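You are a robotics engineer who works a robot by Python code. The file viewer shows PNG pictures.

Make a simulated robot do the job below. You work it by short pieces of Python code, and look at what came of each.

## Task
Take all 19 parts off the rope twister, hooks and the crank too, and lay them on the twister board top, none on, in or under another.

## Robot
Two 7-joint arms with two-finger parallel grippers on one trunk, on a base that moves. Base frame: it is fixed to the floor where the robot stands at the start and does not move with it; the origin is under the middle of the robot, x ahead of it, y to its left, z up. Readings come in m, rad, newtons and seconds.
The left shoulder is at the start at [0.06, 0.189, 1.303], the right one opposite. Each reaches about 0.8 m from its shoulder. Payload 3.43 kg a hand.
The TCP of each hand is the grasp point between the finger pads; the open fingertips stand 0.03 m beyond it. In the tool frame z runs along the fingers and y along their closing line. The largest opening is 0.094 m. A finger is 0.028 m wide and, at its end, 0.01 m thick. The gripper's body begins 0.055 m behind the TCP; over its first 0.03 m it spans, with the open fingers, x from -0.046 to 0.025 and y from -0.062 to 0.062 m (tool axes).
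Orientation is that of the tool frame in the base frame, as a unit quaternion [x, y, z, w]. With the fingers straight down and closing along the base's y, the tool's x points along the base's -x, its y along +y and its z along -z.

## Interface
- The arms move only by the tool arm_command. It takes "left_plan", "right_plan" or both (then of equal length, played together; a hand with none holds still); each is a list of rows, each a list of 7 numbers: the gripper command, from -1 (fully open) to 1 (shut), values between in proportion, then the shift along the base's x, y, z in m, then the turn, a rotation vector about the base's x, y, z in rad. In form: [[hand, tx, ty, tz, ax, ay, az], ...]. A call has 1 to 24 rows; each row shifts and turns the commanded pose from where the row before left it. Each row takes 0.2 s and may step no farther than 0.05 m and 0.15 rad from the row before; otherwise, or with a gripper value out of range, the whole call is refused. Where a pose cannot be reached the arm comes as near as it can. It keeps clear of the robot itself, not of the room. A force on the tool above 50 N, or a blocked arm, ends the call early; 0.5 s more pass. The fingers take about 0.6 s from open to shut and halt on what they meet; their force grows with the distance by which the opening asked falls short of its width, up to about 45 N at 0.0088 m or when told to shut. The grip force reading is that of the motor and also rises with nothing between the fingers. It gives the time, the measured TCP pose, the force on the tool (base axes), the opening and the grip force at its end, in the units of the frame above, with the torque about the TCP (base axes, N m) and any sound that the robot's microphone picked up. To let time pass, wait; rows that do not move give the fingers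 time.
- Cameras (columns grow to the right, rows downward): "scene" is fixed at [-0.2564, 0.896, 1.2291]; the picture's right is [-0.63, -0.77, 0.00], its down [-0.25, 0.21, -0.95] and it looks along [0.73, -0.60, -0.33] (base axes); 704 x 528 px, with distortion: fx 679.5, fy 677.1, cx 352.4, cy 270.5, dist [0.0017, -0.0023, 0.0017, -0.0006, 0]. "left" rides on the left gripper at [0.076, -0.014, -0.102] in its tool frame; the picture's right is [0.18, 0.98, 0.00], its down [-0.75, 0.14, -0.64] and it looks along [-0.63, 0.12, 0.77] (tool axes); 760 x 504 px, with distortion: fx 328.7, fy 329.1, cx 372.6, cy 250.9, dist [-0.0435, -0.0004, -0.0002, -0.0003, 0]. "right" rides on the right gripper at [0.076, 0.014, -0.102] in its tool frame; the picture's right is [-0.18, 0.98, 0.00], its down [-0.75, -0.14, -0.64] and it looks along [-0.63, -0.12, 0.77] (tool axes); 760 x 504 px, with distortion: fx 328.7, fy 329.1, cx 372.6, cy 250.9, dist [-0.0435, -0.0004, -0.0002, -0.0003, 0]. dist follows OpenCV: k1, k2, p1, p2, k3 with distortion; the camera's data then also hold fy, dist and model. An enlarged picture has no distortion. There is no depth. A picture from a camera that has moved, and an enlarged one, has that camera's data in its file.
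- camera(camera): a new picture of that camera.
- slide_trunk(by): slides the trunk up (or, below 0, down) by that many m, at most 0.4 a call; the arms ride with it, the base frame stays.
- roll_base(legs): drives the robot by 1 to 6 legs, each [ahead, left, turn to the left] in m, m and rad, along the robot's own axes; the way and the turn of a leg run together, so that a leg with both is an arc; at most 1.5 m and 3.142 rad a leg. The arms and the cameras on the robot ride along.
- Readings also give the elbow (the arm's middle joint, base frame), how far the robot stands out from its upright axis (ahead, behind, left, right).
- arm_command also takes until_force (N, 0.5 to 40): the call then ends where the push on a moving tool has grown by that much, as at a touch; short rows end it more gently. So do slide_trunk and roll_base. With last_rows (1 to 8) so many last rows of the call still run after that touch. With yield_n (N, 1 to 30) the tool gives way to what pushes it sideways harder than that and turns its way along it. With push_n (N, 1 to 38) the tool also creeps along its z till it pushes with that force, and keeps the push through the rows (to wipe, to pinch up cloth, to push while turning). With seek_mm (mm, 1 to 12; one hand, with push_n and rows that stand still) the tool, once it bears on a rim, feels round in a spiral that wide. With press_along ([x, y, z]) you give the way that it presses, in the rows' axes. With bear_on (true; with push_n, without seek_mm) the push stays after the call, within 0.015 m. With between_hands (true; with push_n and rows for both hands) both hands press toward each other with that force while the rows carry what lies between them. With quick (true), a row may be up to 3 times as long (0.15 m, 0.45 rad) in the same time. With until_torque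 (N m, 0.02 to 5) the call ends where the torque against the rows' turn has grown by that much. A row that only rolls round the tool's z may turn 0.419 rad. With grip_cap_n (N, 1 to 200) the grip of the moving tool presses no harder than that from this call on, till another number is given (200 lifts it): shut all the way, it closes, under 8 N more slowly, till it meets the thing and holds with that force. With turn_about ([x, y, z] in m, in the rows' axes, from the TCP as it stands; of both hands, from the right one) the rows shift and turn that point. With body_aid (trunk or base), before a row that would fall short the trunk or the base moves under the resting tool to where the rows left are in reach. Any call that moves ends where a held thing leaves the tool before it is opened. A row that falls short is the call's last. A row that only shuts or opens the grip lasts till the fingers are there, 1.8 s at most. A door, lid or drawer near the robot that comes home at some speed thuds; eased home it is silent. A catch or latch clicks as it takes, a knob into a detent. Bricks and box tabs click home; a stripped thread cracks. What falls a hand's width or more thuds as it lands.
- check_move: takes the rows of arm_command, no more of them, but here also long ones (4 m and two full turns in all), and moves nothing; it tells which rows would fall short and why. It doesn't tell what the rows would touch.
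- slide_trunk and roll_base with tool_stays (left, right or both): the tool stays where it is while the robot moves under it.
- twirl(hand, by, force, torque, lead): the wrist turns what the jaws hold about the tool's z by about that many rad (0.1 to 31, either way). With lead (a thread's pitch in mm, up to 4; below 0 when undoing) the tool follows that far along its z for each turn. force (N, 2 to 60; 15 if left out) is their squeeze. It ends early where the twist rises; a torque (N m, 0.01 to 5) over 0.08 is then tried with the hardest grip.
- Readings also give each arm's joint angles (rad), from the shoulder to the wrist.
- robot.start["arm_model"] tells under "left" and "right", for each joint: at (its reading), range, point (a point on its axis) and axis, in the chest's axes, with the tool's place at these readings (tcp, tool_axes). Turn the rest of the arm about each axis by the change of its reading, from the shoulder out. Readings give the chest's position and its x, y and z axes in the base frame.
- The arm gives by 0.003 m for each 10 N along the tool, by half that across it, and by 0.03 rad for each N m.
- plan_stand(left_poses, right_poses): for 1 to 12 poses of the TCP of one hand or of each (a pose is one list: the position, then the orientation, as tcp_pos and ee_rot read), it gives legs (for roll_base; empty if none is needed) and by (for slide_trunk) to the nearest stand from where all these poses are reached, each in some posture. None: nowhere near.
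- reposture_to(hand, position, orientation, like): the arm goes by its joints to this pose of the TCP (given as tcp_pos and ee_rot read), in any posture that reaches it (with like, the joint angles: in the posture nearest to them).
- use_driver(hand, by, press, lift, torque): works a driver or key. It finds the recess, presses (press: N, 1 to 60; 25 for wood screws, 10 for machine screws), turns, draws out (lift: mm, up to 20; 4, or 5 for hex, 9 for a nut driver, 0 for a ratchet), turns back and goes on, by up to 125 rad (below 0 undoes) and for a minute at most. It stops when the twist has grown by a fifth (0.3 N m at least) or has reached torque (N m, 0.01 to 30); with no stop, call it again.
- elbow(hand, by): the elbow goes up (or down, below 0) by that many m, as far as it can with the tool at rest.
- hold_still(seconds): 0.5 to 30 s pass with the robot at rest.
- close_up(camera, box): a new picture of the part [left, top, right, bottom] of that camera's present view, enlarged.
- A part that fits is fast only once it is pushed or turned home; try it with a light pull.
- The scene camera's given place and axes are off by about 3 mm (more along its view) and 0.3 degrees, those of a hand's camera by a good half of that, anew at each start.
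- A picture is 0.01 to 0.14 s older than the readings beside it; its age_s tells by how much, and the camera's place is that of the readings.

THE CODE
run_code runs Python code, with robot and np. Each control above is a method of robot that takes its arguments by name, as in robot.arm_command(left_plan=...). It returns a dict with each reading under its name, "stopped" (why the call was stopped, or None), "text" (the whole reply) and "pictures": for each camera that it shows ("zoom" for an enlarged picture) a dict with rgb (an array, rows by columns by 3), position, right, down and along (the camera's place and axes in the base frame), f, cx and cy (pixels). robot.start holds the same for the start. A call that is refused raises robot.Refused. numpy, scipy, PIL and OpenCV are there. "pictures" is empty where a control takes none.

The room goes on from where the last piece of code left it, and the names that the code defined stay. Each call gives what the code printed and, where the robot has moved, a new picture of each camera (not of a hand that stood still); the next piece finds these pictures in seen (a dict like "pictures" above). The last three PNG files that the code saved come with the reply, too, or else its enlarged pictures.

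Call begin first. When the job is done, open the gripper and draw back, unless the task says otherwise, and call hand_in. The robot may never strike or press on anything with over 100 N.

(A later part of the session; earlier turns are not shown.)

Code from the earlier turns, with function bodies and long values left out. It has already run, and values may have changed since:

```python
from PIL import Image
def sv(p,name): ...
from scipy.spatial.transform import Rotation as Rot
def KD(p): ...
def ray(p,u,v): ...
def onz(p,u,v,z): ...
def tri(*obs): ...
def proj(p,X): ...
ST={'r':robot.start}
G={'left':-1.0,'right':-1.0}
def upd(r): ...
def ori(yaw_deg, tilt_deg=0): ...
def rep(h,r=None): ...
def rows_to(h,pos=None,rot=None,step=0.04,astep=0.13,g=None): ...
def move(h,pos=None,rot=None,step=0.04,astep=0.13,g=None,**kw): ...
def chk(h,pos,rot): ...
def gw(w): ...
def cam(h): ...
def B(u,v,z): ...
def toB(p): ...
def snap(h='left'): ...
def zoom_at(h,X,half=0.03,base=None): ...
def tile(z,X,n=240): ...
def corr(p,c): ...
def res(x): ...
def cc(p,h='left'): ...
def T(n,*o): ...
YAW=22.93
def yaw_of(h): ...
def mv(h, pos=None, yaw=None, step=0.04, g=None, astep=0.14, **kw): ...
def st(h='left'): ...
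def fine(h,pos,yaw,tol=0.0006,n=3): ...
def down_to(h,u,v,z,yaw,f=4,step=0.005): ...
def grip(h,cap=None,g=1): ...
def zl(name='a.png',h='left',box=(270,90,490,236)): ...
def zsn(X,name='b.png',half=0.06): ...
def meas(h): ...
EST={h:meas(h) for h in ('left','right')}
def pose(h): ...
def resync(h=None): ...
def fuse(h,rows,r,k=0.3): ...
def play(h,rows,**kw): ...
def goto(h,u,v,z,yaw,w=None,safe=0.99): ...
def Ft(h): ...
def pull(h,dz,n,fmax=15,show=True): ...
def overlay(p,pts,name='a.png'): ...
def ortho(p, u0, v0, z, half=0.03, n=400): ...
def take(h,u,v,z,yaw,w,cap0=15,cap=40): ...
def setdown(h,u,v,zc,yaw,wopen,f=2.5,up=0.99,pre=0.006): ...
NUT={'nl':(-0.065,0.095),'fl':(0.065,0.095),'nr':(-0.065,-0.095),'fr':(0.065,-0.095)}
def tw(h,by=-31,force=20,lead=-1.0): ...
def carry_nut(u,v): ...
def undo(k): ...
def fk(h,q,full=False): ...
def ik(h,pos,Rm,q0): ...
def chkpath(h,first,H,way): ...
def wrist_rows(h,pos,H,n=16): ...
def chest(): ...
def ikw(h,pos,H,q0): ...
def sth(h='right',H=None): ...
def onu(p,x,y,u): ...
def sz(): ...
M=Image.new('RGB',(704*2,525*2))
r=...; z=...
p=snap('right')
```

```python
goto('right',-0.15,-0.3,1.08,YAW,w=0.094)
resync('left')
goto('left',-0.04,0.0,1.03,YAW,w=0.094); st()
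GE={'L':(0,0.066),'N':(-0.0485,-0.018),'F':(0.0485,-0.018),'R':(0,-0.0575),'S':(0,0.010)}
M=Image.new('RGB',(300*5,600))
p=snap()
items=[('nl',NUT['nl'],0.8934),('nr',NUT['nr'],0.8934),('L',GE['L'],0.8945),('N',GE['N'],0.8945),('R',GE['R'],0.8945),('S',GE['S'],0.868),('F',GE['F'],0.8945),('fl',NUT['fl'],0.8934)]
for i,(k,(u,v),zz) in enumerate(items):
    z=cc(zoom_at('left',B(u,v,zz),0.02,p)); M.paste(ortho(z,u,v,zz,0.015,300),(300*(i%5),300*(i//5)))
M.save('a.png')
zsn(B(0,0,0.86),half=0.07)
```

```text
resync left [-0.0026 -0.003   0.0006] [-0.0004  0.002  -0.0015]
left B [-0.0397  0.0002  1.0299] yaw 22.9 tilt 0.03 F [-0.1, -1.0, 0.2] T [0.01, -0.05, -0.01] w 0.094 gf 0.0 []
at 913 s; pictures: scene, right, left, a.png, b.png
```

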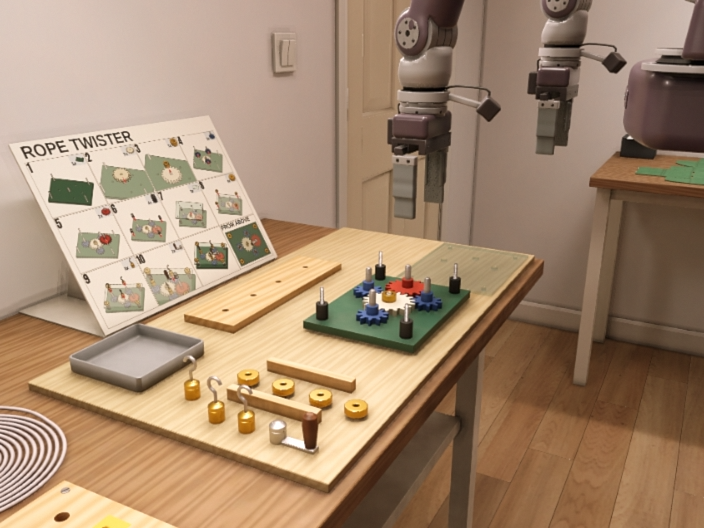

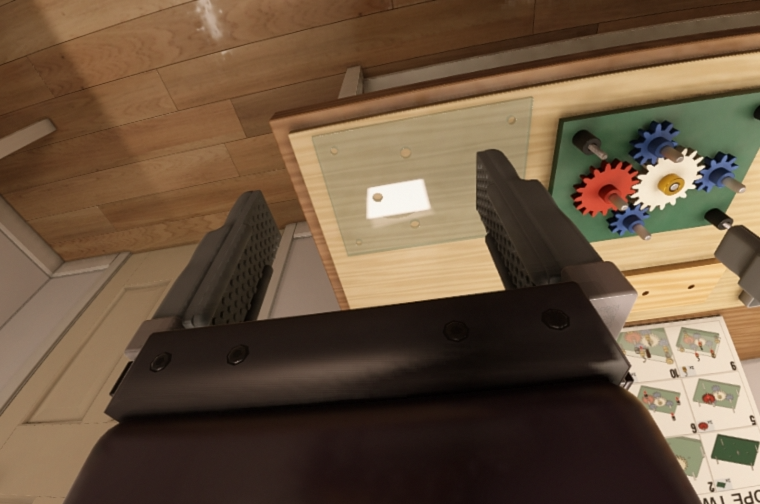

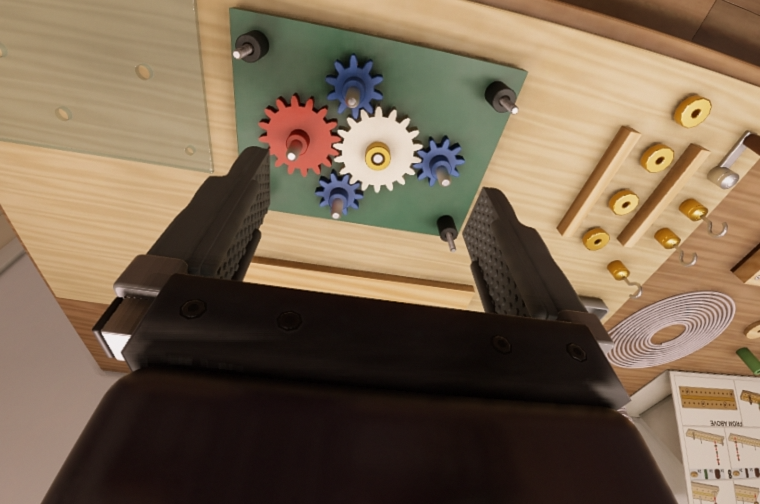

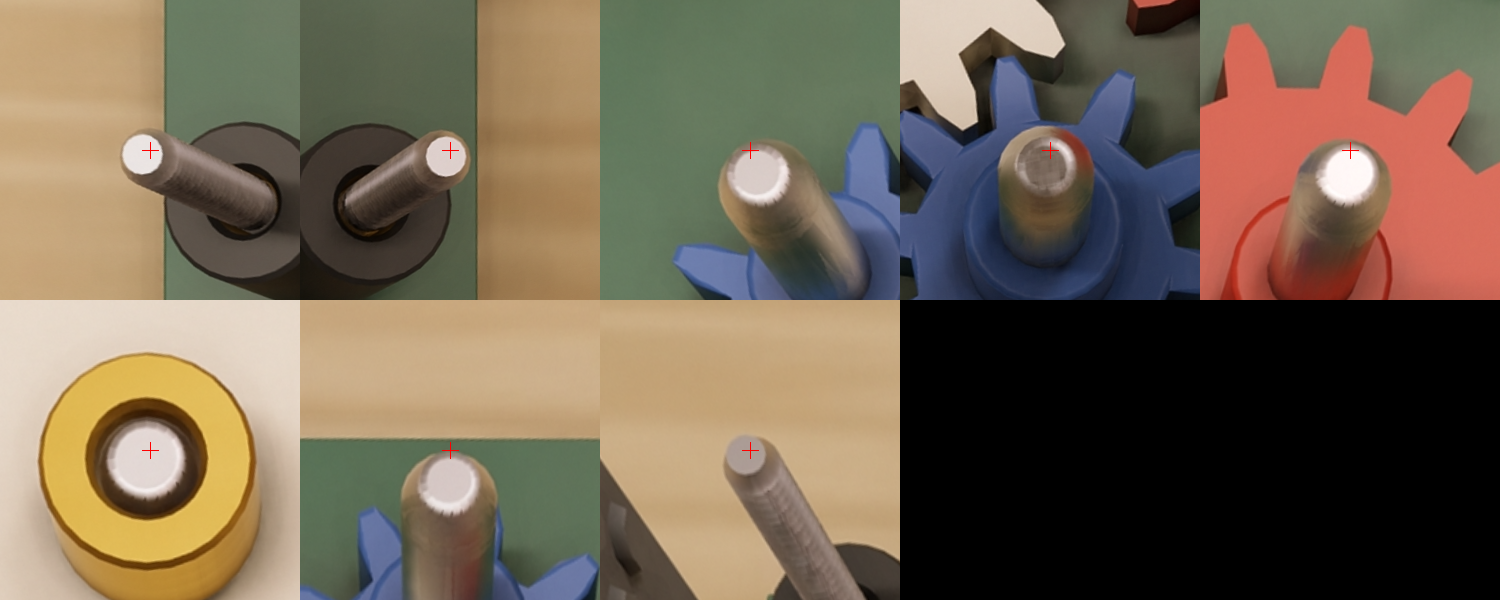

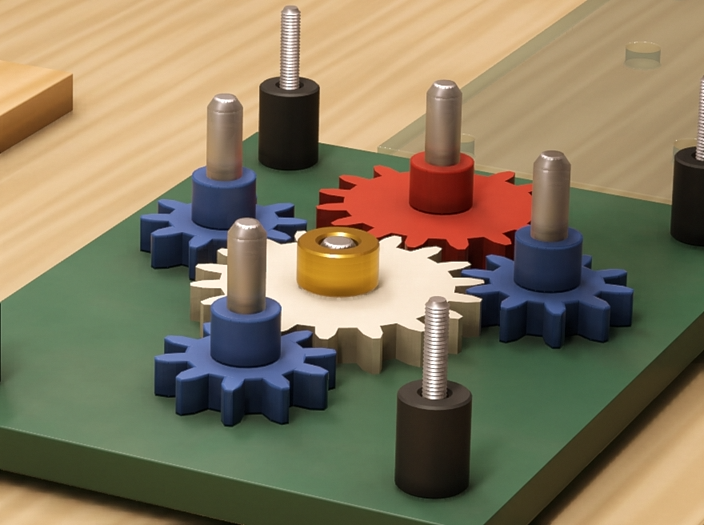

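```python
def lift(h,dz,step=0.003,f=4):
    n=int(round(dz/step)); r=play(h,[[1,0,0,step,0,0,0]]*n,until_force=f); st(h); return not r['stopped']
def spacer(h,k,u,v,yaw=YAW):
    assert take(h,*NUT[k],0.886,YAW,0.034,cap0=10,cap=20)
    assert ST['r'][h+'_grip_width']>0.012
    assert lift(h,0.057)
    goto(h,u,v,0.93,yaw,safe=0.97)
    assert np.linalg.norm(pose(h)[0]-B(u,v,0.93))<0.003
    mv(h,B(u,v,0.90),yaw,step=0.015)
    assert setdown(h,u,v,0.872,yaw,0.030,up=0.98)
chk('left',B(0.118,0.05,0.872),ori(YAW))
spacer('left','nl',0.118,0.095)
spacer('left','fl',0.118,0.045)
zsn(B(0.06,0.05,0.86),half=0.08)
```

```text
every row is in reach
resync left [ 0.0038 -0.0028 -0.0016] [ 0.0024 -0.0016 -0.0015]
resync left [-0.0027  0.0035  0.0006] [-0.0063  0.0008  0.0024]
w 0.0175 Fy -6.5 [ 3.28 -5.64  0.43]
[0.01, -1.98, -0.04]
left B [-0.0651  0.0963  0.8867] yaw 23.0 tilt 0.33 F [-0.1, -2.2, 0.7] T [-0.05, -0.02, 0.01] w 0.017 gf 17.8 []
STOP stopped in row 2 (left hand): the force on the tool changed by as much as was asked; the c
left B [-0.065   0.0961  0.8872] yaw 23.1 tilt 0.26 F [-0.6, -2.8, -0.4] T [-0.08, -0.05, -0.03] w 0.017 gf 17.8 []
Traceback (most recent call last):
  File "code51", line 13, in <module>
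    spacer('left','nl',0.118,0.095)
    ~~~~~~^^^^^^^^^^^^^^^^^^^^^^^^^
  File "code51", line 7, in spacer
    assert lift(h,0.057)
           ~~~~^^^^^^^^^
AssertionError
at 924 s; pictures: scene, left
```

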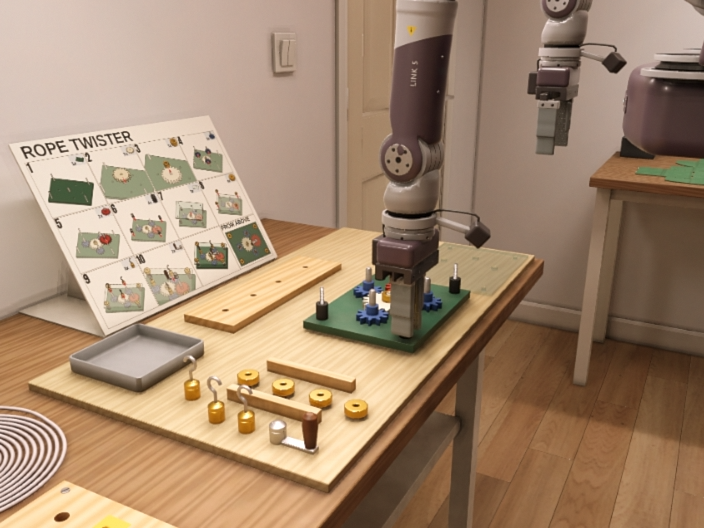

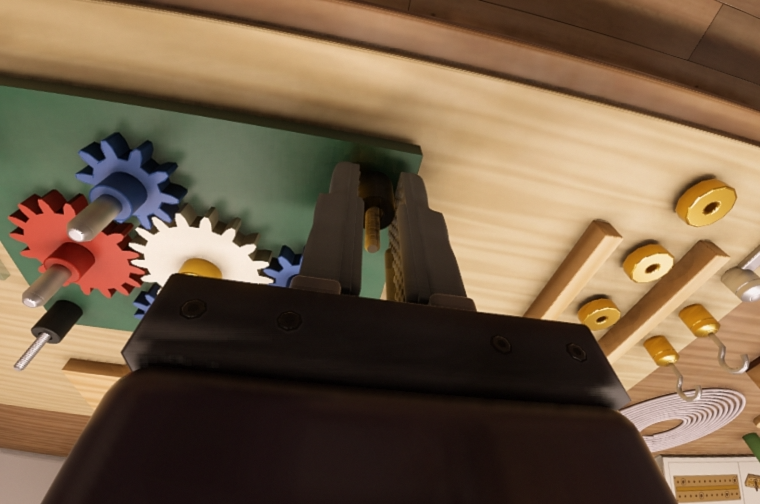

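```python
def settle(h,n=2):
    return play(h,[[G[h],0,0,0,0,0,0]]*n)
def goto(h,u,v,z,yaw,w=None,safe=0.99):
    g=None if w is None else gw(w)
    p,R=pose(h)
    if p[2]<safe-0.005: mv(h,[p[0],p[1],safe],step=0.03)
    mv(h,B(u,v,max(safe,z)),yaw,g=g,step=0.03); settle(h)
    if z<safe: mv(h,B(u,v,z),yaw,step=0.02)
    for i in range(2): mv(h,B(u,v,z),yaw)
def fuse(h,rows,r,k=0.3):
    p,R=EST[h]; tot=np.zeros(3)
    for row in rows:
        p=p+np.array(row[1:4]); tot+=row[1:4]; R=Rot.from_rotvec(row[4:7])*R
    pm,Rm=meas(h); e=pm-p; w=(Rm*R.inv()).as_rotvec()
    if r['stopped'] and np.linalg.norm(tot)>1e-6:
        t=tot/np.linalg.norm(tot); p=p+t*(e@t); e=pm-p
    if 'out of reach' in r['text'] or np.linalg.norm(e)>0.008 or np.linalg.norm(w)>0.03: EST[h]=(pm,Rm); print('resync',h,e,w)
    else:
        if np.linalg.norm(rows[-1][1:4])>0.012: k=0.1
        EST[h]=(p+k*e,Rot.from_rotvec(k*w)*R)
def relax(h,tol=1.0,n=4):
    for i in range(n):
        r=settle(h,3); F=np.array(r[h+'_mean force']); F[2]=0
        if np.linalg.norm(F)<tol: break
        d=F/np.linalg.norm(F)*min(np.linalg.norm(F)*0.0002+0.0002,0.001); play(h,[[G[h],d[0],d[1],0,0,0,0]])
    print('relaxed',r[h+'_mean force'])
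relax('left'); st()
lift('left',0.057)
zsn(B(-0.03,0.08,0.88),half=0.06)
```

```text
relaxed [0.77, -1.18, 0.16]
left B [-0.0651  0.0959  0.8867] yaw 23.1 tilt 0.12 F [0.4, 0.9, 0.2] T [0.01, 0.02, 0.0] w 0.017 gf 17.2 []
left B [-0.065   0.0961  0.9438] yaw 23.1 tilt 0.12 F [-0.2, -0.2, 0.1] T [-0.01, 0.0, -0.02] w 0.017 gf 17.5 []
at 933 s; pictures: scene, left, b.png
```

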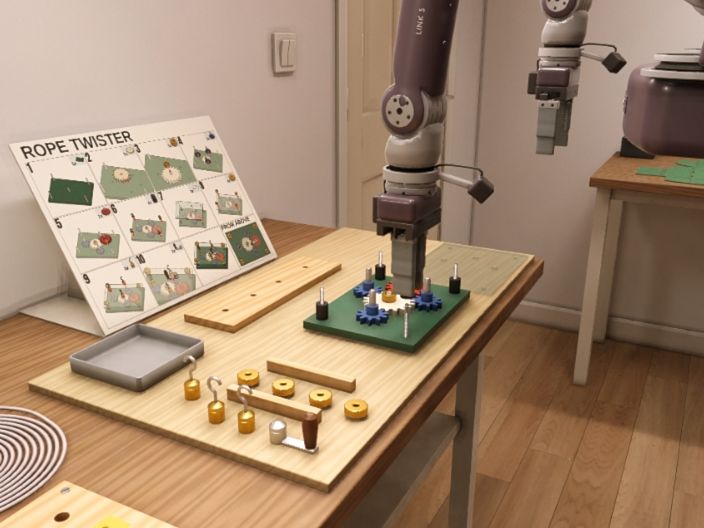

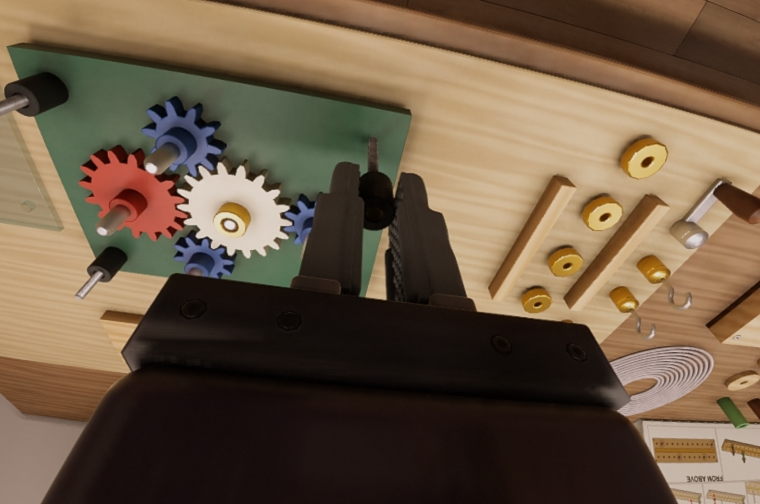

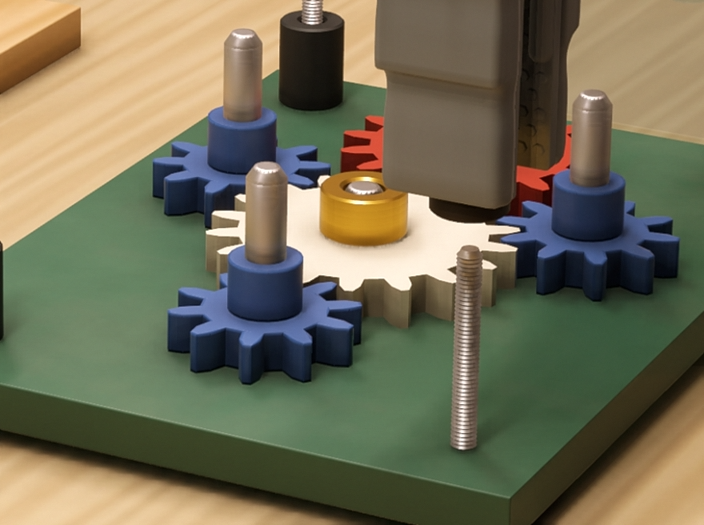

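```python
def put(h,u,v,zc,wopen,yaw=YAW):
    goto(h,u,v,0.95,yaw,safe=0.98)
    assert np.linalg.norm(pose(h)[0]-B(u,v,0.95))<0.003
    mv(h,B(u,v,zc+0.025),yaw,step=0.012,until_force=4)
    assert not ST['r']['stopped']
    assert setdown(h,u,v,zc,yaw,wopen,up=0.98)
def spacer(h,k,u,v,yaw=YAW):
    assert take(h,*NUT[k],0.886,YAW,0.034,cap0=10,cap=20)
    assert ST['r'][h+'_grip_width']>0.012
    relax(h)
    assert lift(h,0.057)
    put(h,u,v,0.872,0.030,yaw)
put('left',0.118,0.095,0.872,0.030)
spacer('left','fl',0.118,0.040)
zsn(B(0.06,0.05,0.86),half=0.08)
```

```text
STOP stopped in row 10 (left hand): the force on the tool changed by as much as was asked; the 
left B [0.1177 0.0958 0.8704] yaw 22.9 tilt 0.08 F [0.2, 0.4, 0.7] T [-0.01, 0.02, 0.01] w 0.017 gf 17.8 []
w 0.0172 Fy 0.7 [-1.79 -0.05  0.27]
[-1.27, 0.45, 0.17]
left B [0.0649 0.095  0.8867] yaw 23.0 tilt 0.07 F [-1.4, 0.4, -0.2] T [-0.02, 0.01, 0.01] w 0.0171 gf 17.3 []
relaxed [-0.21, -0.18, 0.14]
left B [0.0648 0.0945 0.944 ] yaw 23.1 tilt 0.14 F [-0.2, -0.3, 0.4] T [0.02, 0.02, 0.01] w 0.0171 gf 17.2 []
STOP stopped in row 9 (left hand): the force on the tool changed by as much as was asked; the c
left B [0.1174 0.0401 0.8714] yaw 23.0 tilt 0.12 F [0.7, -0.3, 0.9] T [0.02, 0.01, 0.02] w 0.0171 gf 17.2 []
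at 977 s; pictures: scene, left, b.png
```

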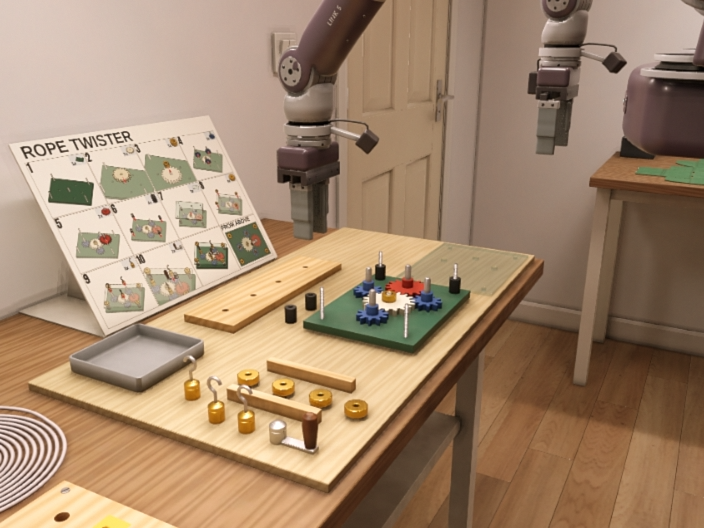

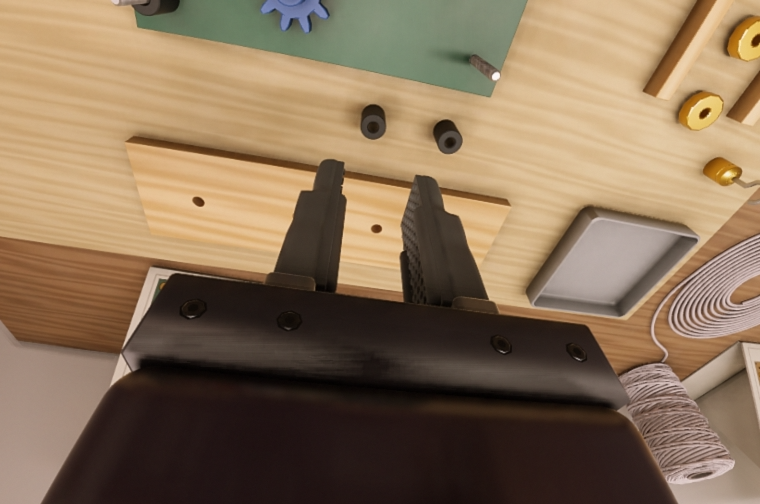

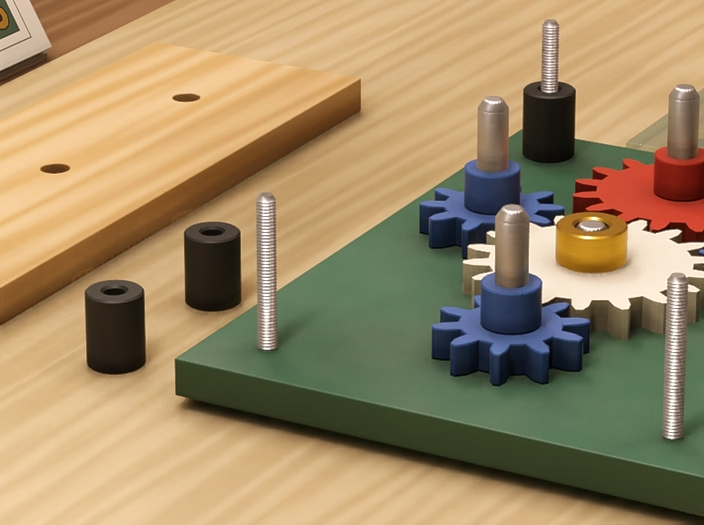

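```python
chk('left',B(0.065,-0.095,0.886),ori(YAW)); chk('left',B(0.118,0.205,0.87),ori(YAW))
mv('right',B(-0.18,-0.36,1.10),YAW)
spacer('left','fr',0.118,0.150)
spacer('left','nr',0.118,0.205)
zsn(B(0.06,0.08,0.86),half=0.1)
```

```text
every row is in reach
every row is in reach
w 0.0175 Fy 0.3 [0.08 0.41 0.12]
[0.07, -0.23, -0.18]
left B [ 0.0649 -0.0945  0.8862] yaw 22.9 tilt 0.04 F [0.6, 0.0, -0.2] T [0.04, 0.02, 0.04] w 0.0172 gf 18.1 []
relaxed [-0.18, -0.03, -0.19]
left B [ 0.0649 -0.0946  0.9434] yaw 22.9 tilt 0.11 F [0.2, -0.4, -1.0] T [-0.01, 0.03, 0.0] w 0.0172 gf 17.5 []
STOP stopped in row 10 (left hand): the force on the tool changed by as much as was asked; the 
left B [0.1182 0.1493 0.8718] yaw 22.9 tilt 0.06 F [-0.6, 0.1, 0.1] T [0.0, -0.02, -0.02] w 0.0172 gf 17.6 []
w 0.0175 Fy -0.3 [ 0.21 -0.23  0.12]
[0.04, 0.06, -0.11]
left B [-0.065  -0.0946  0.8861] yaw 22.9 tilt 0.04 F [-0.3, 0.6, 0.5] T [-0.02, -0.03, 0.03] w 0.0174 gf 17.6 []
relaxed [-0.06, -0.05, -0.06]
left B [-0.0647 -0.0945  0.9429] yaw 22.8 tilt 0.08 F [-0.4, 0.4, 0.0] T [0.01, -0.01, -0.01] w 0.0174 gf 16.9 []
STOP stopped in row 12 (left hand): the force on the tool changed by as much as was asked; the 
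left B [0.118  0.2044 0.8684] yaw 22.9 tilt 0.06 F [0.4, 0.1, -0.1] T [0.02, -0.02, -0.02] w 0.0174 gf 17.9 []
at 1043 s; pictures: scene, right, left, b.png
```

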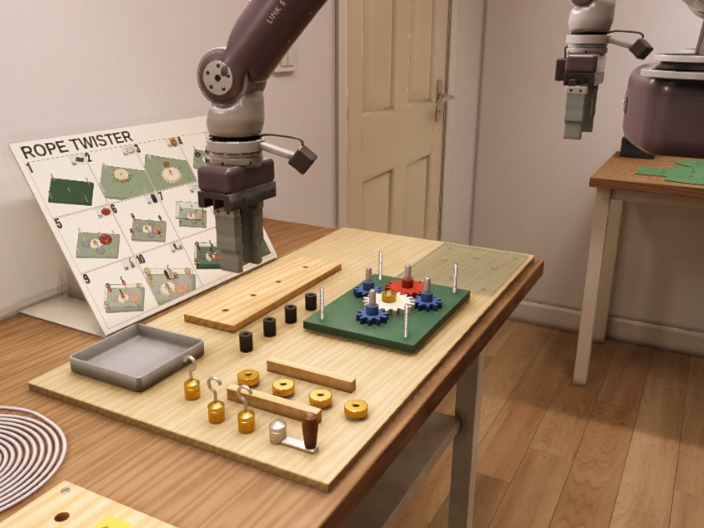

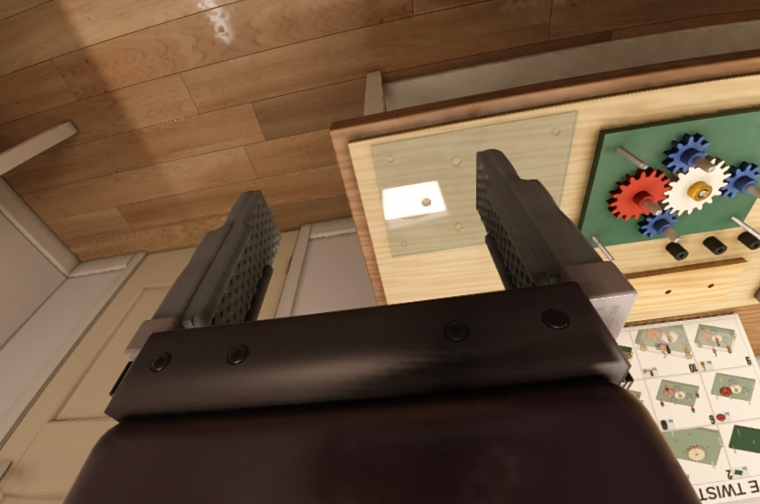

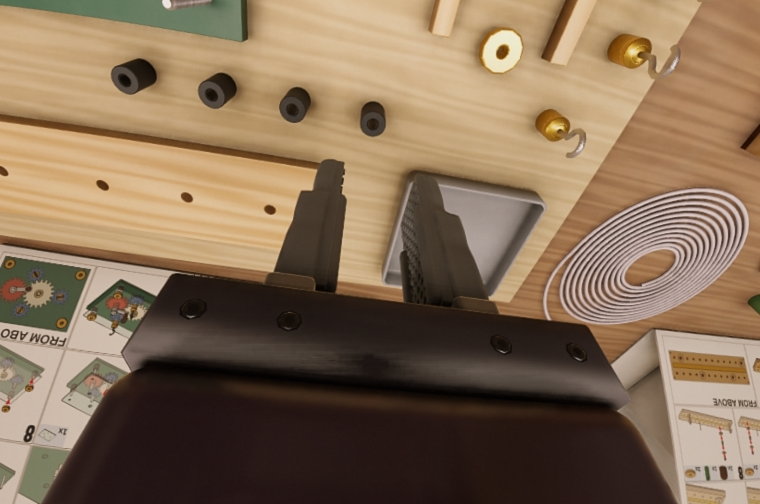

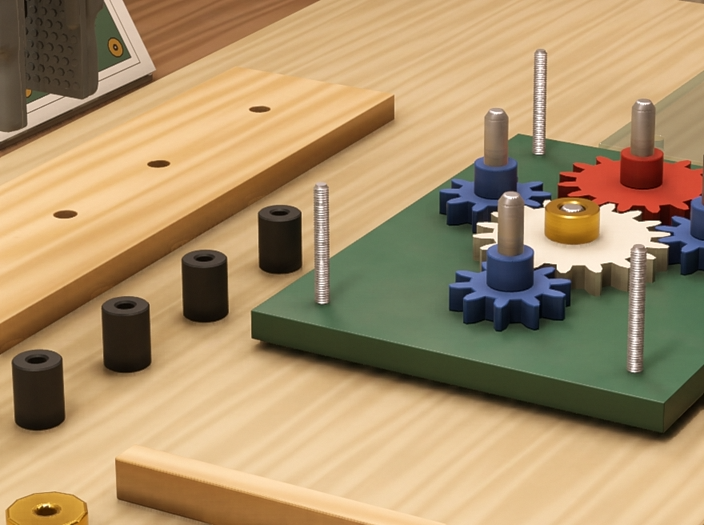

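```python
assert take('left',*GE['L'],0.8905,YAW+90,0.034,cap0=10,cap=25)
relax('left')
lift('left',0.045)
z=zsn(B(0,0.066,0.885),half=0.05)
```

```text
w 0.0165 Fy -1.3 [1.3  0.2  0.38]
[0.99, 0.5, -0.17]
left B [-0.0003  0.0669  0.8903] yaw 113.0 tilt 0.08 F [1.7, 0.8, 0.1] T [0.02, -0.06, -0.02] w 0.0164 gf 26.4 []
relaxed [0.23, -0.59, 2.39]
left B [-0.      0.0674  0.9347] yaw 113.0 tilt 0.11 F [0.8, 0.0, -0.5] T [0.0, 0.01, 0.02] w 0.0164 gf 26.0 []
at 1060 s; pictures: scene, left, b.png
```

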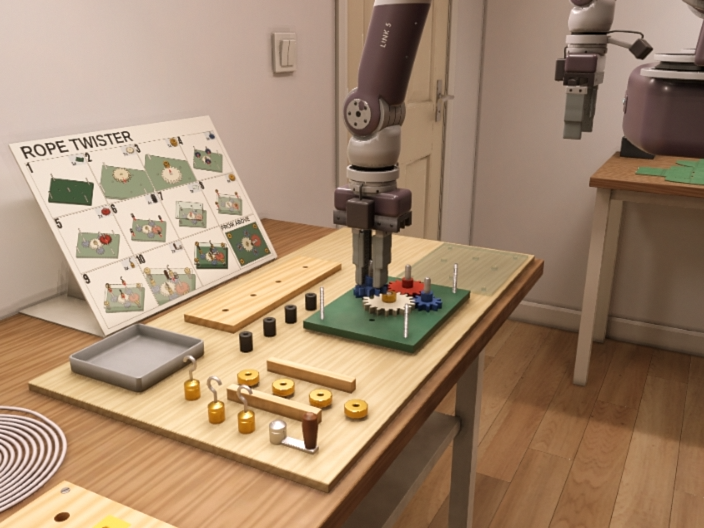

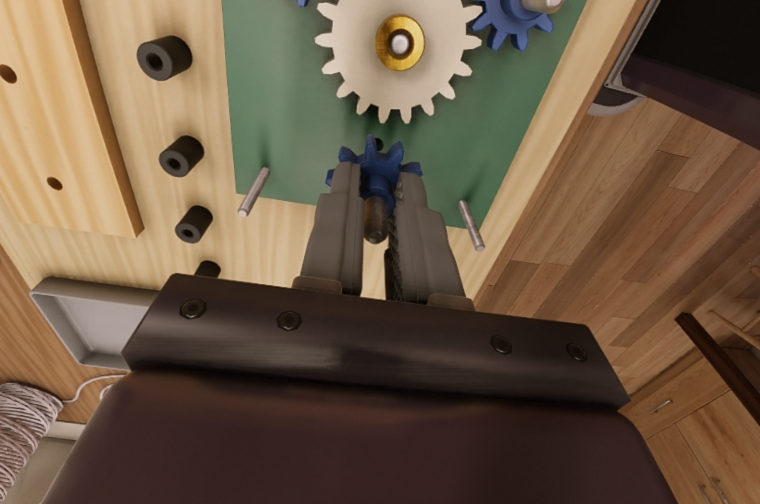

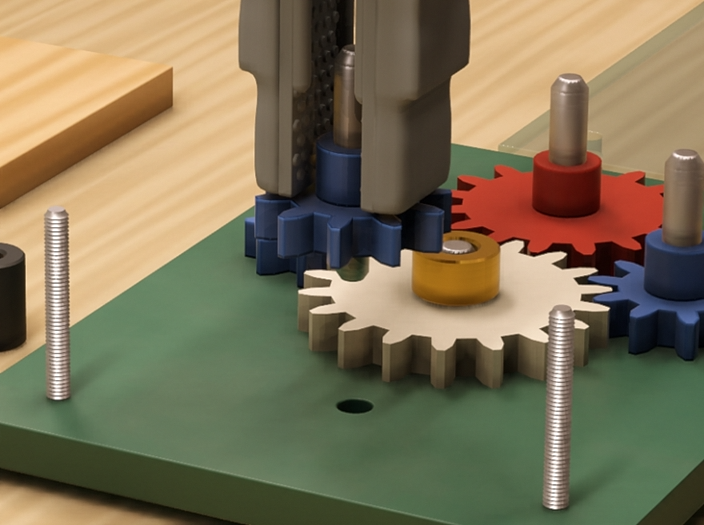

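```python
def lay_gear(h,u,v,tilt,zc,yaw=YAW,wopen=0.030):
    goto(h,u,v,0.99,yaw,safe=0.99)
    H=ori(yaw,-tilt)
    move(h,B(u,v,0.97),H,astep=0.1); settle(h)
    move(h,B(u,v,zc+0.03),H,step=0.015)
    r=move(h,B(u,v,zc+0.007),H,step=0.004,until_force=3); assert not r['stopped']
    assert np.linalg.norm(pose(h)[0]-B(u,v,zc+0.007))<0.003
    r=play(h,[[1,0,0,-0.001,0,0,0]]*18,until_force=2.0); st(h)
    assert r['stopped']
    return H
def let_go(h,wopen=0.030,yaw=YAW):
    play(h,[[gw(0.021),0,0,0,0,0,0]]*3+[[gw(wopen),0,0,0,0,0,0]]*3)
    p,R=pose(h); d=-R.apply([0,0,0.008])
    play(h,[[G[h],*d,0,0,0]]*6)
    p,R=pose(h); move(h,[p[0],p[1],0.99],None); move(h,None,ori(yaw),astep=0.1); settle(h)
lay_gear('left',0.035,0.175,30,0.883)
zsn(B(0.05,0.175,0.86),half=0.05)
```

```text
resync left [0.0006 0.0002 0.0026] [-0.0291  0.0713 -0.0036]
['left hand out of reach, approached as far as the arm can: row 6 (row 6: joint 3 at its end (1 is at the shoulder); short by 0.003 m and 0.07 rad)']
STOP stopped in row 13 (left hand): the force on the tool changed by as much as was asked; the 
left B [0.0345 0.1752 0.8796] yaw 23.0 tilt 29.93 F [-0.7, -0.3, 0.6] T [-0.01, 0.01, 0.01] w 0.0164 gf 26.5 []
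at 1073 s; pictures: scene, left, b.png
```

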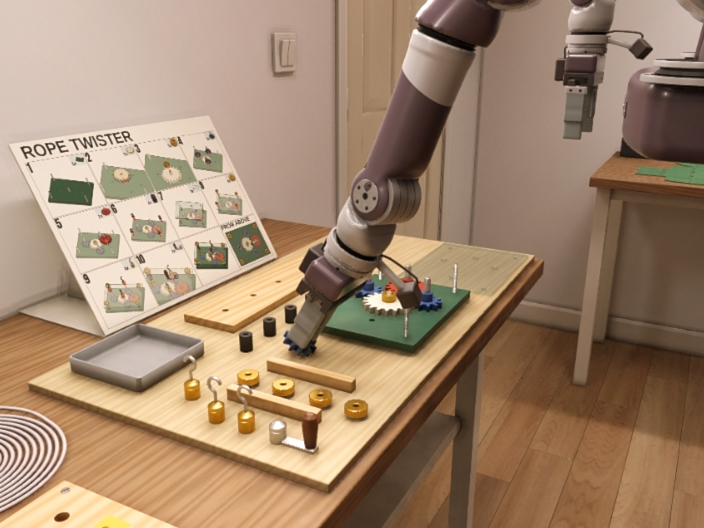

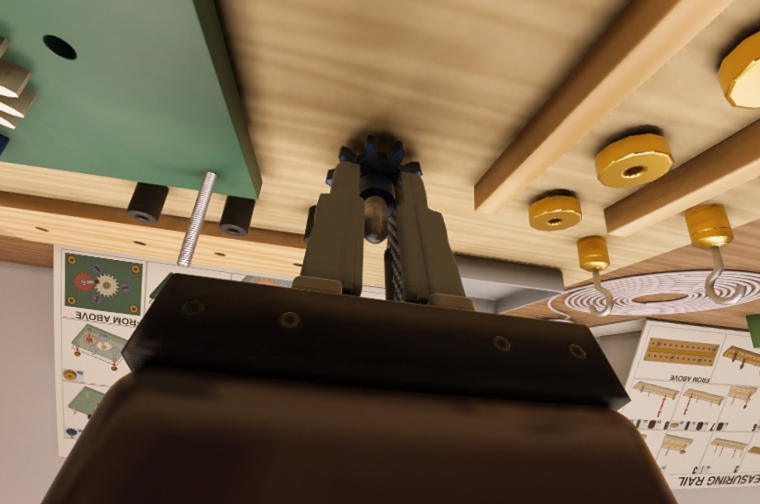

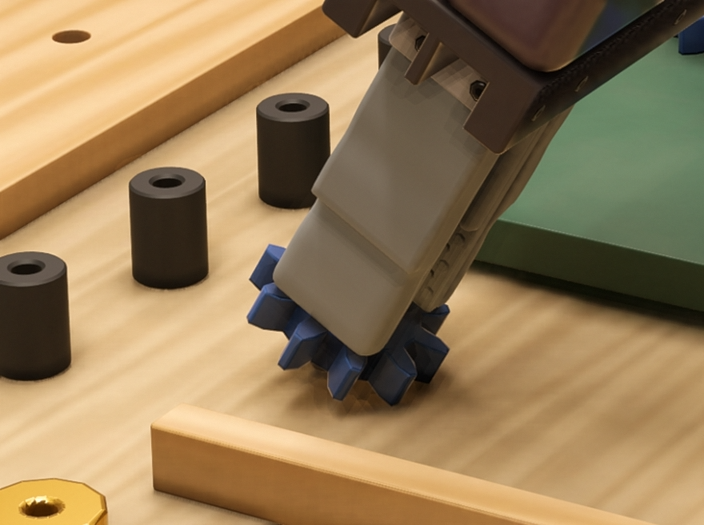

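```python
let_go('left'); st()
zsn(B(0.05,0.175,0.86),half=0.05)
```

```text
resync left [ 0.0007  0.0008 -0.0005] [ 0.066  -0.1541 -0.0003]
["left hand out of reach, approached as far as the arm can: row 5 (row 5: the arm can't take that pose from this posture; short by 0.0 m and 0.07 rad)"]
left B [0.0107 0.1759 0.9897] yaw 22.9 tilt 9.65 F [0.8, 0.6, -0.5] T [0.03, -0.01, 0.02] w 0.0305 gf 0.0 []
at 1079 s; pictures: scene, left, b.png
```

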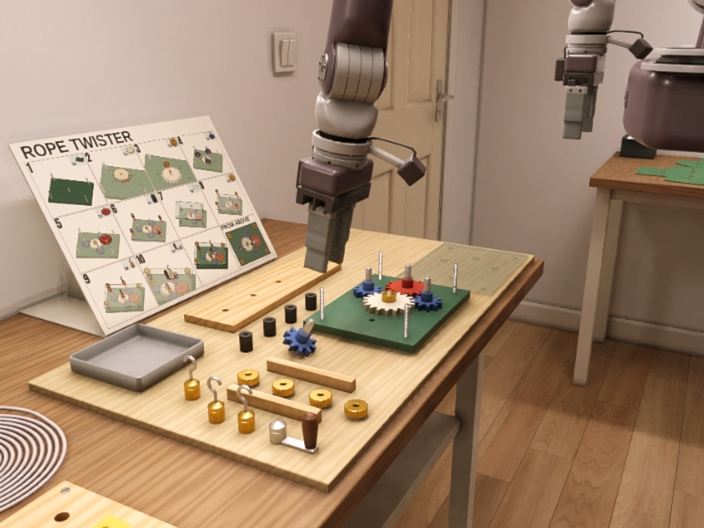

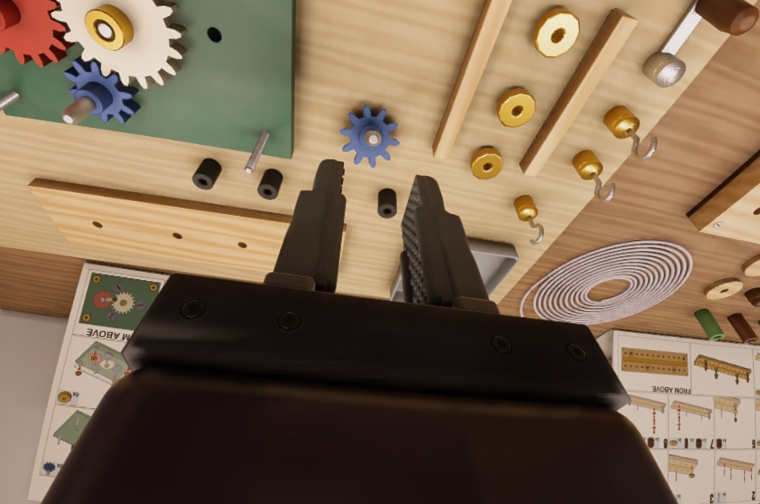

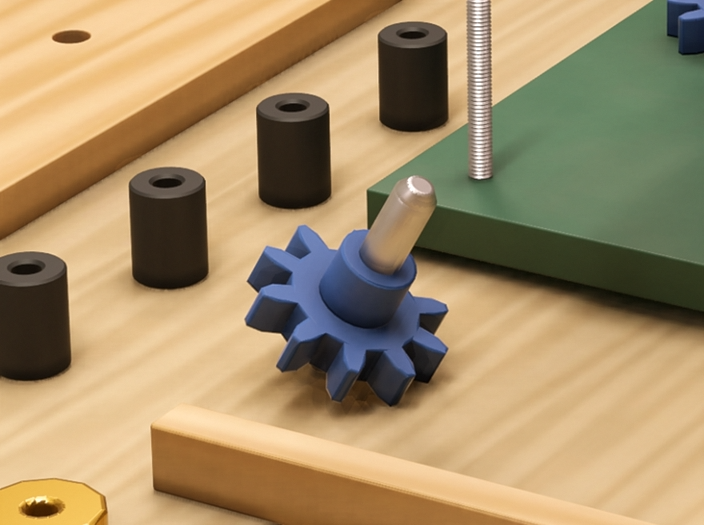

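```python
print(ST['r']['left_joint angles'])
p,R=pose('left'); move('left',p+[0,0,0.07],None)
q,e,mg=ikw('left',B(-0.03,0.28,1.10),ori(YAW),[0.4,0.5,0.3,2.0,0,0.35,-0.4]); print(q,e,mg)
r=upd(robot.reposture_to(hand='left',position=[float(x) for x in B(-0.03,0.28,1.10)],orientation=[float(x) for x in ori(YAW).as_quat()],like=[float(x) for x in q])); resync(); print(r['stopped'],r['left_joint angles']); st()
for v in (-0.17,-0.24,-0.32):
    for t in (0,20,30): print(v,t,end=' '); chk('right',B(0.10,v,0.882),ori(YAW,-t))
for k in 'NFR': chk('right',B(*GE[k],0.89),ori(YAW))
```

```text
[0.15, 0.96, 0.068, 1.96, 2.155, 0.028, -2.3]
[ 0.4295  0.6112  0.1222  1.8924  0.0024  0.5165 -0.4293] 0.0018225070222787313 0.44339247754990885
None [0.426, 0.665, 0.002, 1.974, -0.005, 0.501, -0.419]
left B [-0.031   0.2808  1.0994] yaw 23.0 tilt 0.16 F [0.2, 0.1, -0.2] T [0.0, 0.01, 0.01] w 0.0305 gf 0.1 []
-0.17 0 every row is in reach
-0.17 20 every row is in reach
-0.17 30 every row is in reach
-0.24 0 every row is in reach
-0.24 20 every row is in reach
-0.24 30 every row is in reach
-0.32 0 every row is in reach
-0.32 20 every row is in reach
-0.32 30 every row is in reach
every row is in reach
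every row is in reach
every row is in reach
at 1084 s; pictures: scene, left
```

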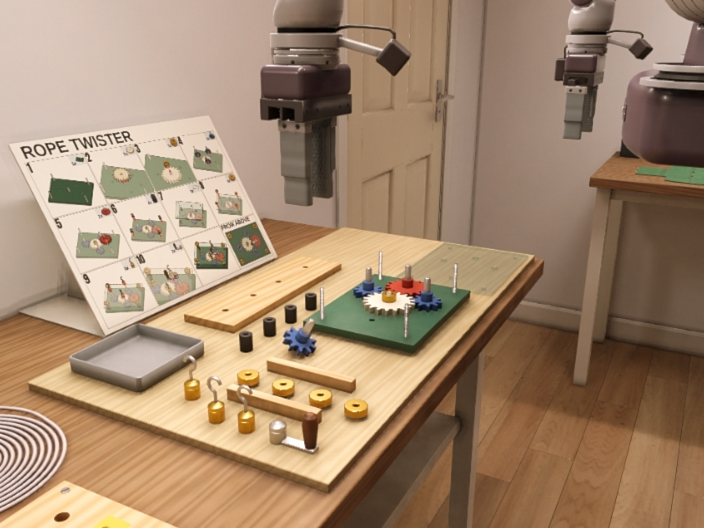

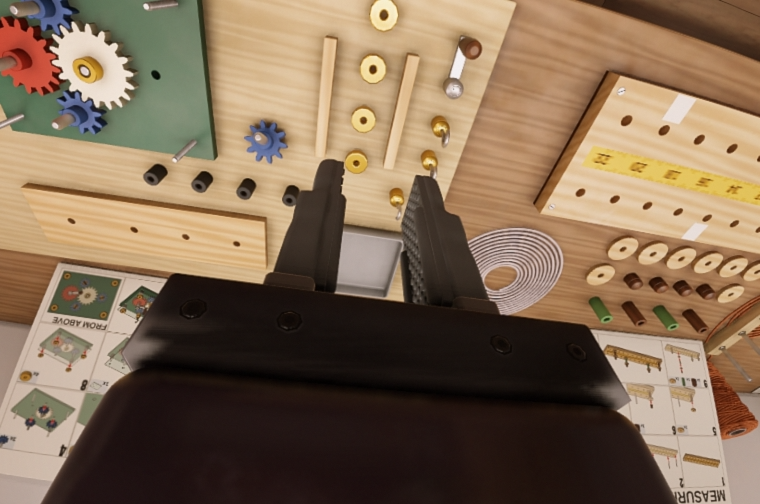

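```python
def lay_gear(h,u,v,tilt,zc,yaw=YAW):
    goto(h,u,v,0.99,yaw,safe=0.99)
    H=ori(yaw,-tilt)
    move(h,B(u,v,0.95),H,astep=0.1); settle(h)
    move(h,B(u,v,zc+0.03),H,step=0.015)
    r=move(h,B(u,v,zc+0.006),H,step=0.004,until_force=3); assert not r['stopped']
    assert np.linalg.norm(pose(h)[0]-B(u,v,zc+0.006))<0.003
    r=play(h,[[1,0,0,-0.001,0,0,0]]*18,until_force=2.0); st(h); print(r[h+'_joint angles'])
    assert r['stopped']
def let_go(h,wopen=0.030,yaw=YAW):
    play(h,[[gw(0.021),0,0,0,0,0,0]]*3+[[gw(wopen),0,0,0,0,0,0]]*3)
    p,R=pose(h); d=-R.apply([0,0,0.008])
    play(h,[[G[h],*d,0,0,0]]*6)
    p,R=pose(h); move(h,[p[0],p[1],0.99],ori(yaw),astep=0.1); settle(h)
assert take('right',*GE['R'],0.8905,YAW,0.034,cap0=10,cap=25)
relax('right')
assert lift('right',0.045)
lay_gear('right',0.112,-0.32,20,0.884)
let_go('right'); st('right')
zsn(B(0.11,-0.3,0.86),half=0.06)
```

```text
w 0.0168 Fy 2.5 [-0.23  2.6   0.36]
[0.07, 0.11, 0.04]
right B [ 0.0004 -0.0571  0.8906] yaw 22.9 tilt 0.10 F [-0.5, 0.5, 0.5] T [0.01, 0.01, 0.02] w 0.0166 gf 26.6 []
relaxed [-0.21, 0.43, 0.37]
right B [ 0.0003 -0.0577  0.9356] yaw 22.9 tilt 0.07 F [-0.9, 0.1, -0.5] T [-0.02, -0.01, -0.03] w 0.0166 gf 26.4 []
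STOP stopped in row 10 (right hand): the force on the tool changed by as much as was asked; the
right B [ 0.1132 -0.3198  0.8835] yaw 22.9 tilt 19.88 F [0.0, -0.7, 0.1] T [-0.02, 0.01, -0.03] w 0.0166 gf 26.4 []
[0.15, 1.07, 0.742, 0.904, 0.581, 0.098, -0.723]
right B [ 0.0974 -0.3203  0.9898] yaw 23.0 tilt 0.00 F [-0.9, -0.1, 0.9] T [-0.02, 0.03, -0.01] w 0.0304 gf 0.1 []
at 1117 s; pictures: scene, right, b.png
```

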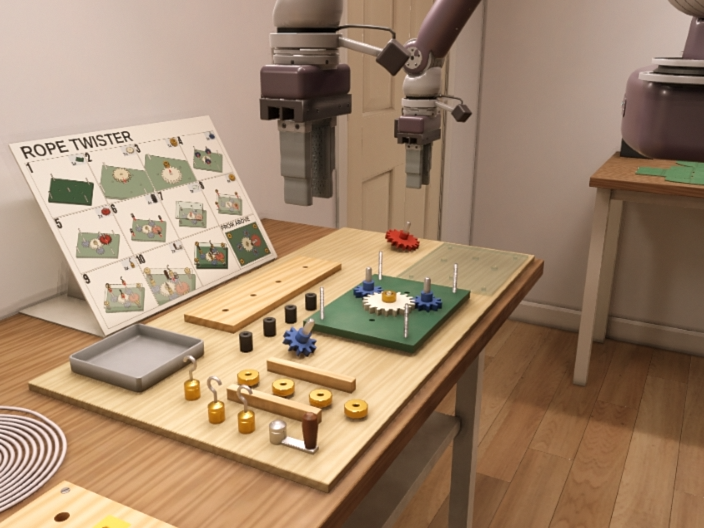

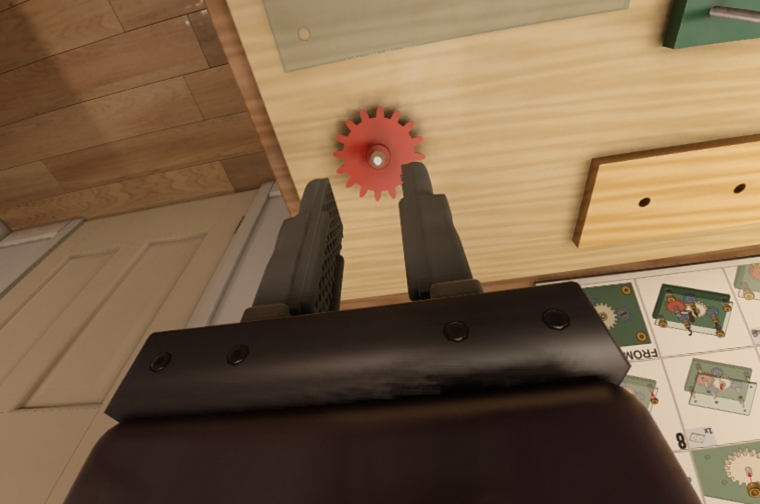

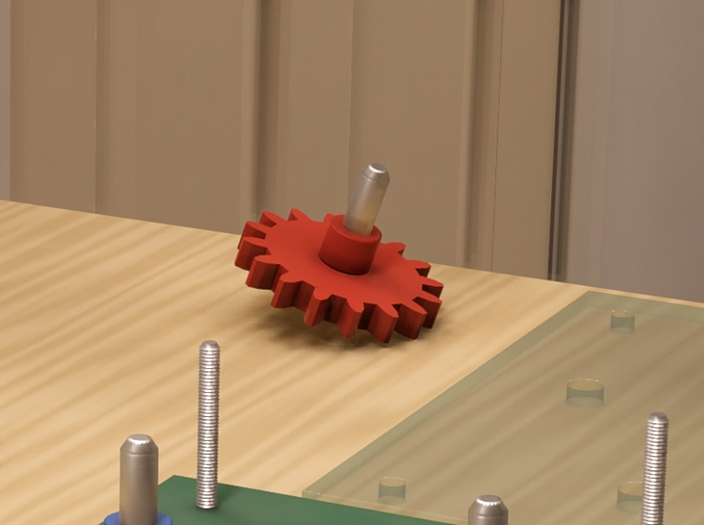

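```python
assert take('right',*GE['N'],0.8905,YAW,0.034,cap0=10,cap=25)
relax('right')
assert lift('right',0.045)
lay_gear('right',0.105,-0.238,30,0.881,yaw=YAW+2)
let_go('right'); st('right'); print(ST['r']['right_joint angles'])
zsn(B(0.11,-0.25,0.86),half=0.07)
```

```text
w 0.0168 Fy 0.3 [-0.06  0.28  2.3 ]
[0.74, -1.21, 0.01]
right B [-0.0486 -0.0175  0.8909] yaw 22.7 tilt 0.18 F [-0.2, -0.8, 0.7] T [-0.06, -0.03, -0.04] w 0.0165 gf 26.6 []
relaxed [0.95, 0.29, 2.06]
right B [-0.0492 -0.0173  0.9361] yaw 22.5 tilt 0.19 F [-0.3, -0.2, -0.5] T [-0.01, -0.02, -0.01] w 0.0165 gf 26.0 []
STOP stopped in row 9 (right hand): the force on the tool changed by as much as was asked; the 
right B [ 0.1053 -0.2377  0.8799] yaw 24.8 tilt 30.04 F [0.2, 0.9, 0.1] T [0.02, 0.02, 0.01] w 0.0165 gf 26.1 []
[-0.038, 1.119, 0.581, 1.246, 0.005, -0.33, 0.002]
right B [ 0.0806 -0.2385  0.9903] yaw 22.9 tilt 0.18 F [-0.5, 0.9, -0.2] T [0.0, 0.0, -0.01] w 0.0304 gf 0.0 []
[-0.038, 0.942, 0.326, 1.326, -0.002, 0.538, 0.04]
at 1152 s; pictures: scene, right, b.png
```

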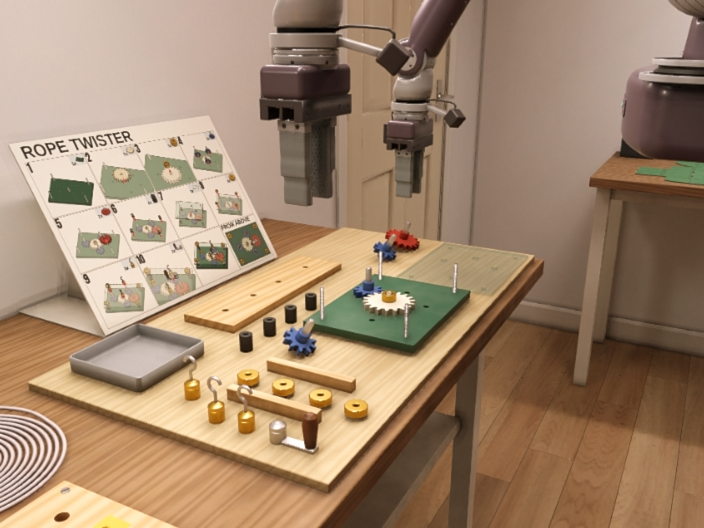

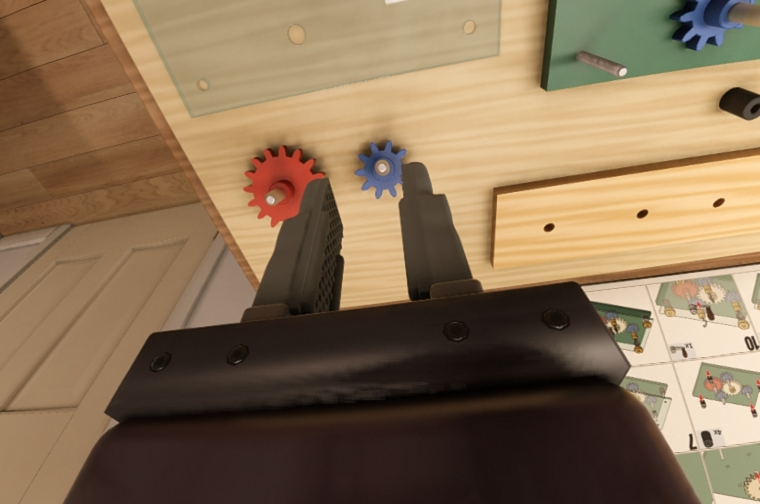

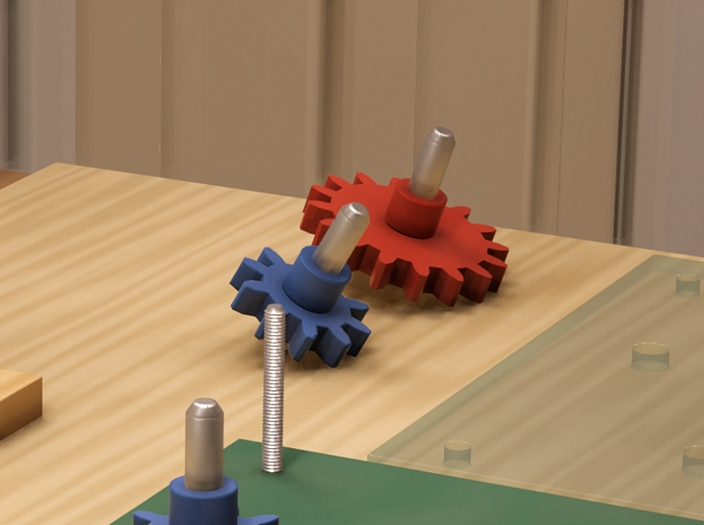

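```python
assert take('right',*GE['F'],0.8905,YAW,0.034,cap0=10,cap=25)
relax('right')
assert lift('right',0.045)
lay_gear('right',0.102,-0.170,30,0.881,yaw=YAW+10)
let_go('right'); st('right'); print(ST['r']['right_joint angles'])
goto('right',-0.15,-0.36,1.10,YAW,w=0.094)
zsn(B(0.08,-0.15,0.86),half=0.09)
```

```text
w 0.0164 Fy 0.4 [0.29 0.54 0.13]
[0.85, -0.23, 0.56]
right B [ 0.0493 -0.0177  0.89  ] yaw 22.8 tilt 0.14 F [1.1, 0.1, -0.7] T [0.03, -0.06, 0.0] w 0.0164 gf 25.8 []
relaxed [-0.7, 0.19, 0.23]
right B [ 0.0479 -0.0171  0.9352] yaw 22.8 tilt 0.25 F [0.4, -0.1, -0.5] T [-0.02, 0.04, -0.03] w 0.0164 gf 26.8 []
STOP stopped in row 12 (right hand): the force on the tool changed by as much as was asked; the
right B [ 0.1022 -0.1705  0.8792] yaw 33.0 tilt 30.14 F [0.4, -0.1, -0.5] T [0.01, 0.02, 0.02] w 0.0164 gf 26.5 []
[-0.173, 1.131, 0.578, 1.22, -0.017, -0.316, 0.01]
right B [ 0.0787 -0.1751  0.99  ] yaw 22.8 tilt 0.14 F [0.2, 0.0, 0.9] T [0.0, -0.01, 0.01] w 0.0303 gf 0.1 []
[-0.173, 0.899, 0.452, 1.197, 0.0, 0.595, 0.176]
at 1190 s; pictures: scene, right, b.png
```

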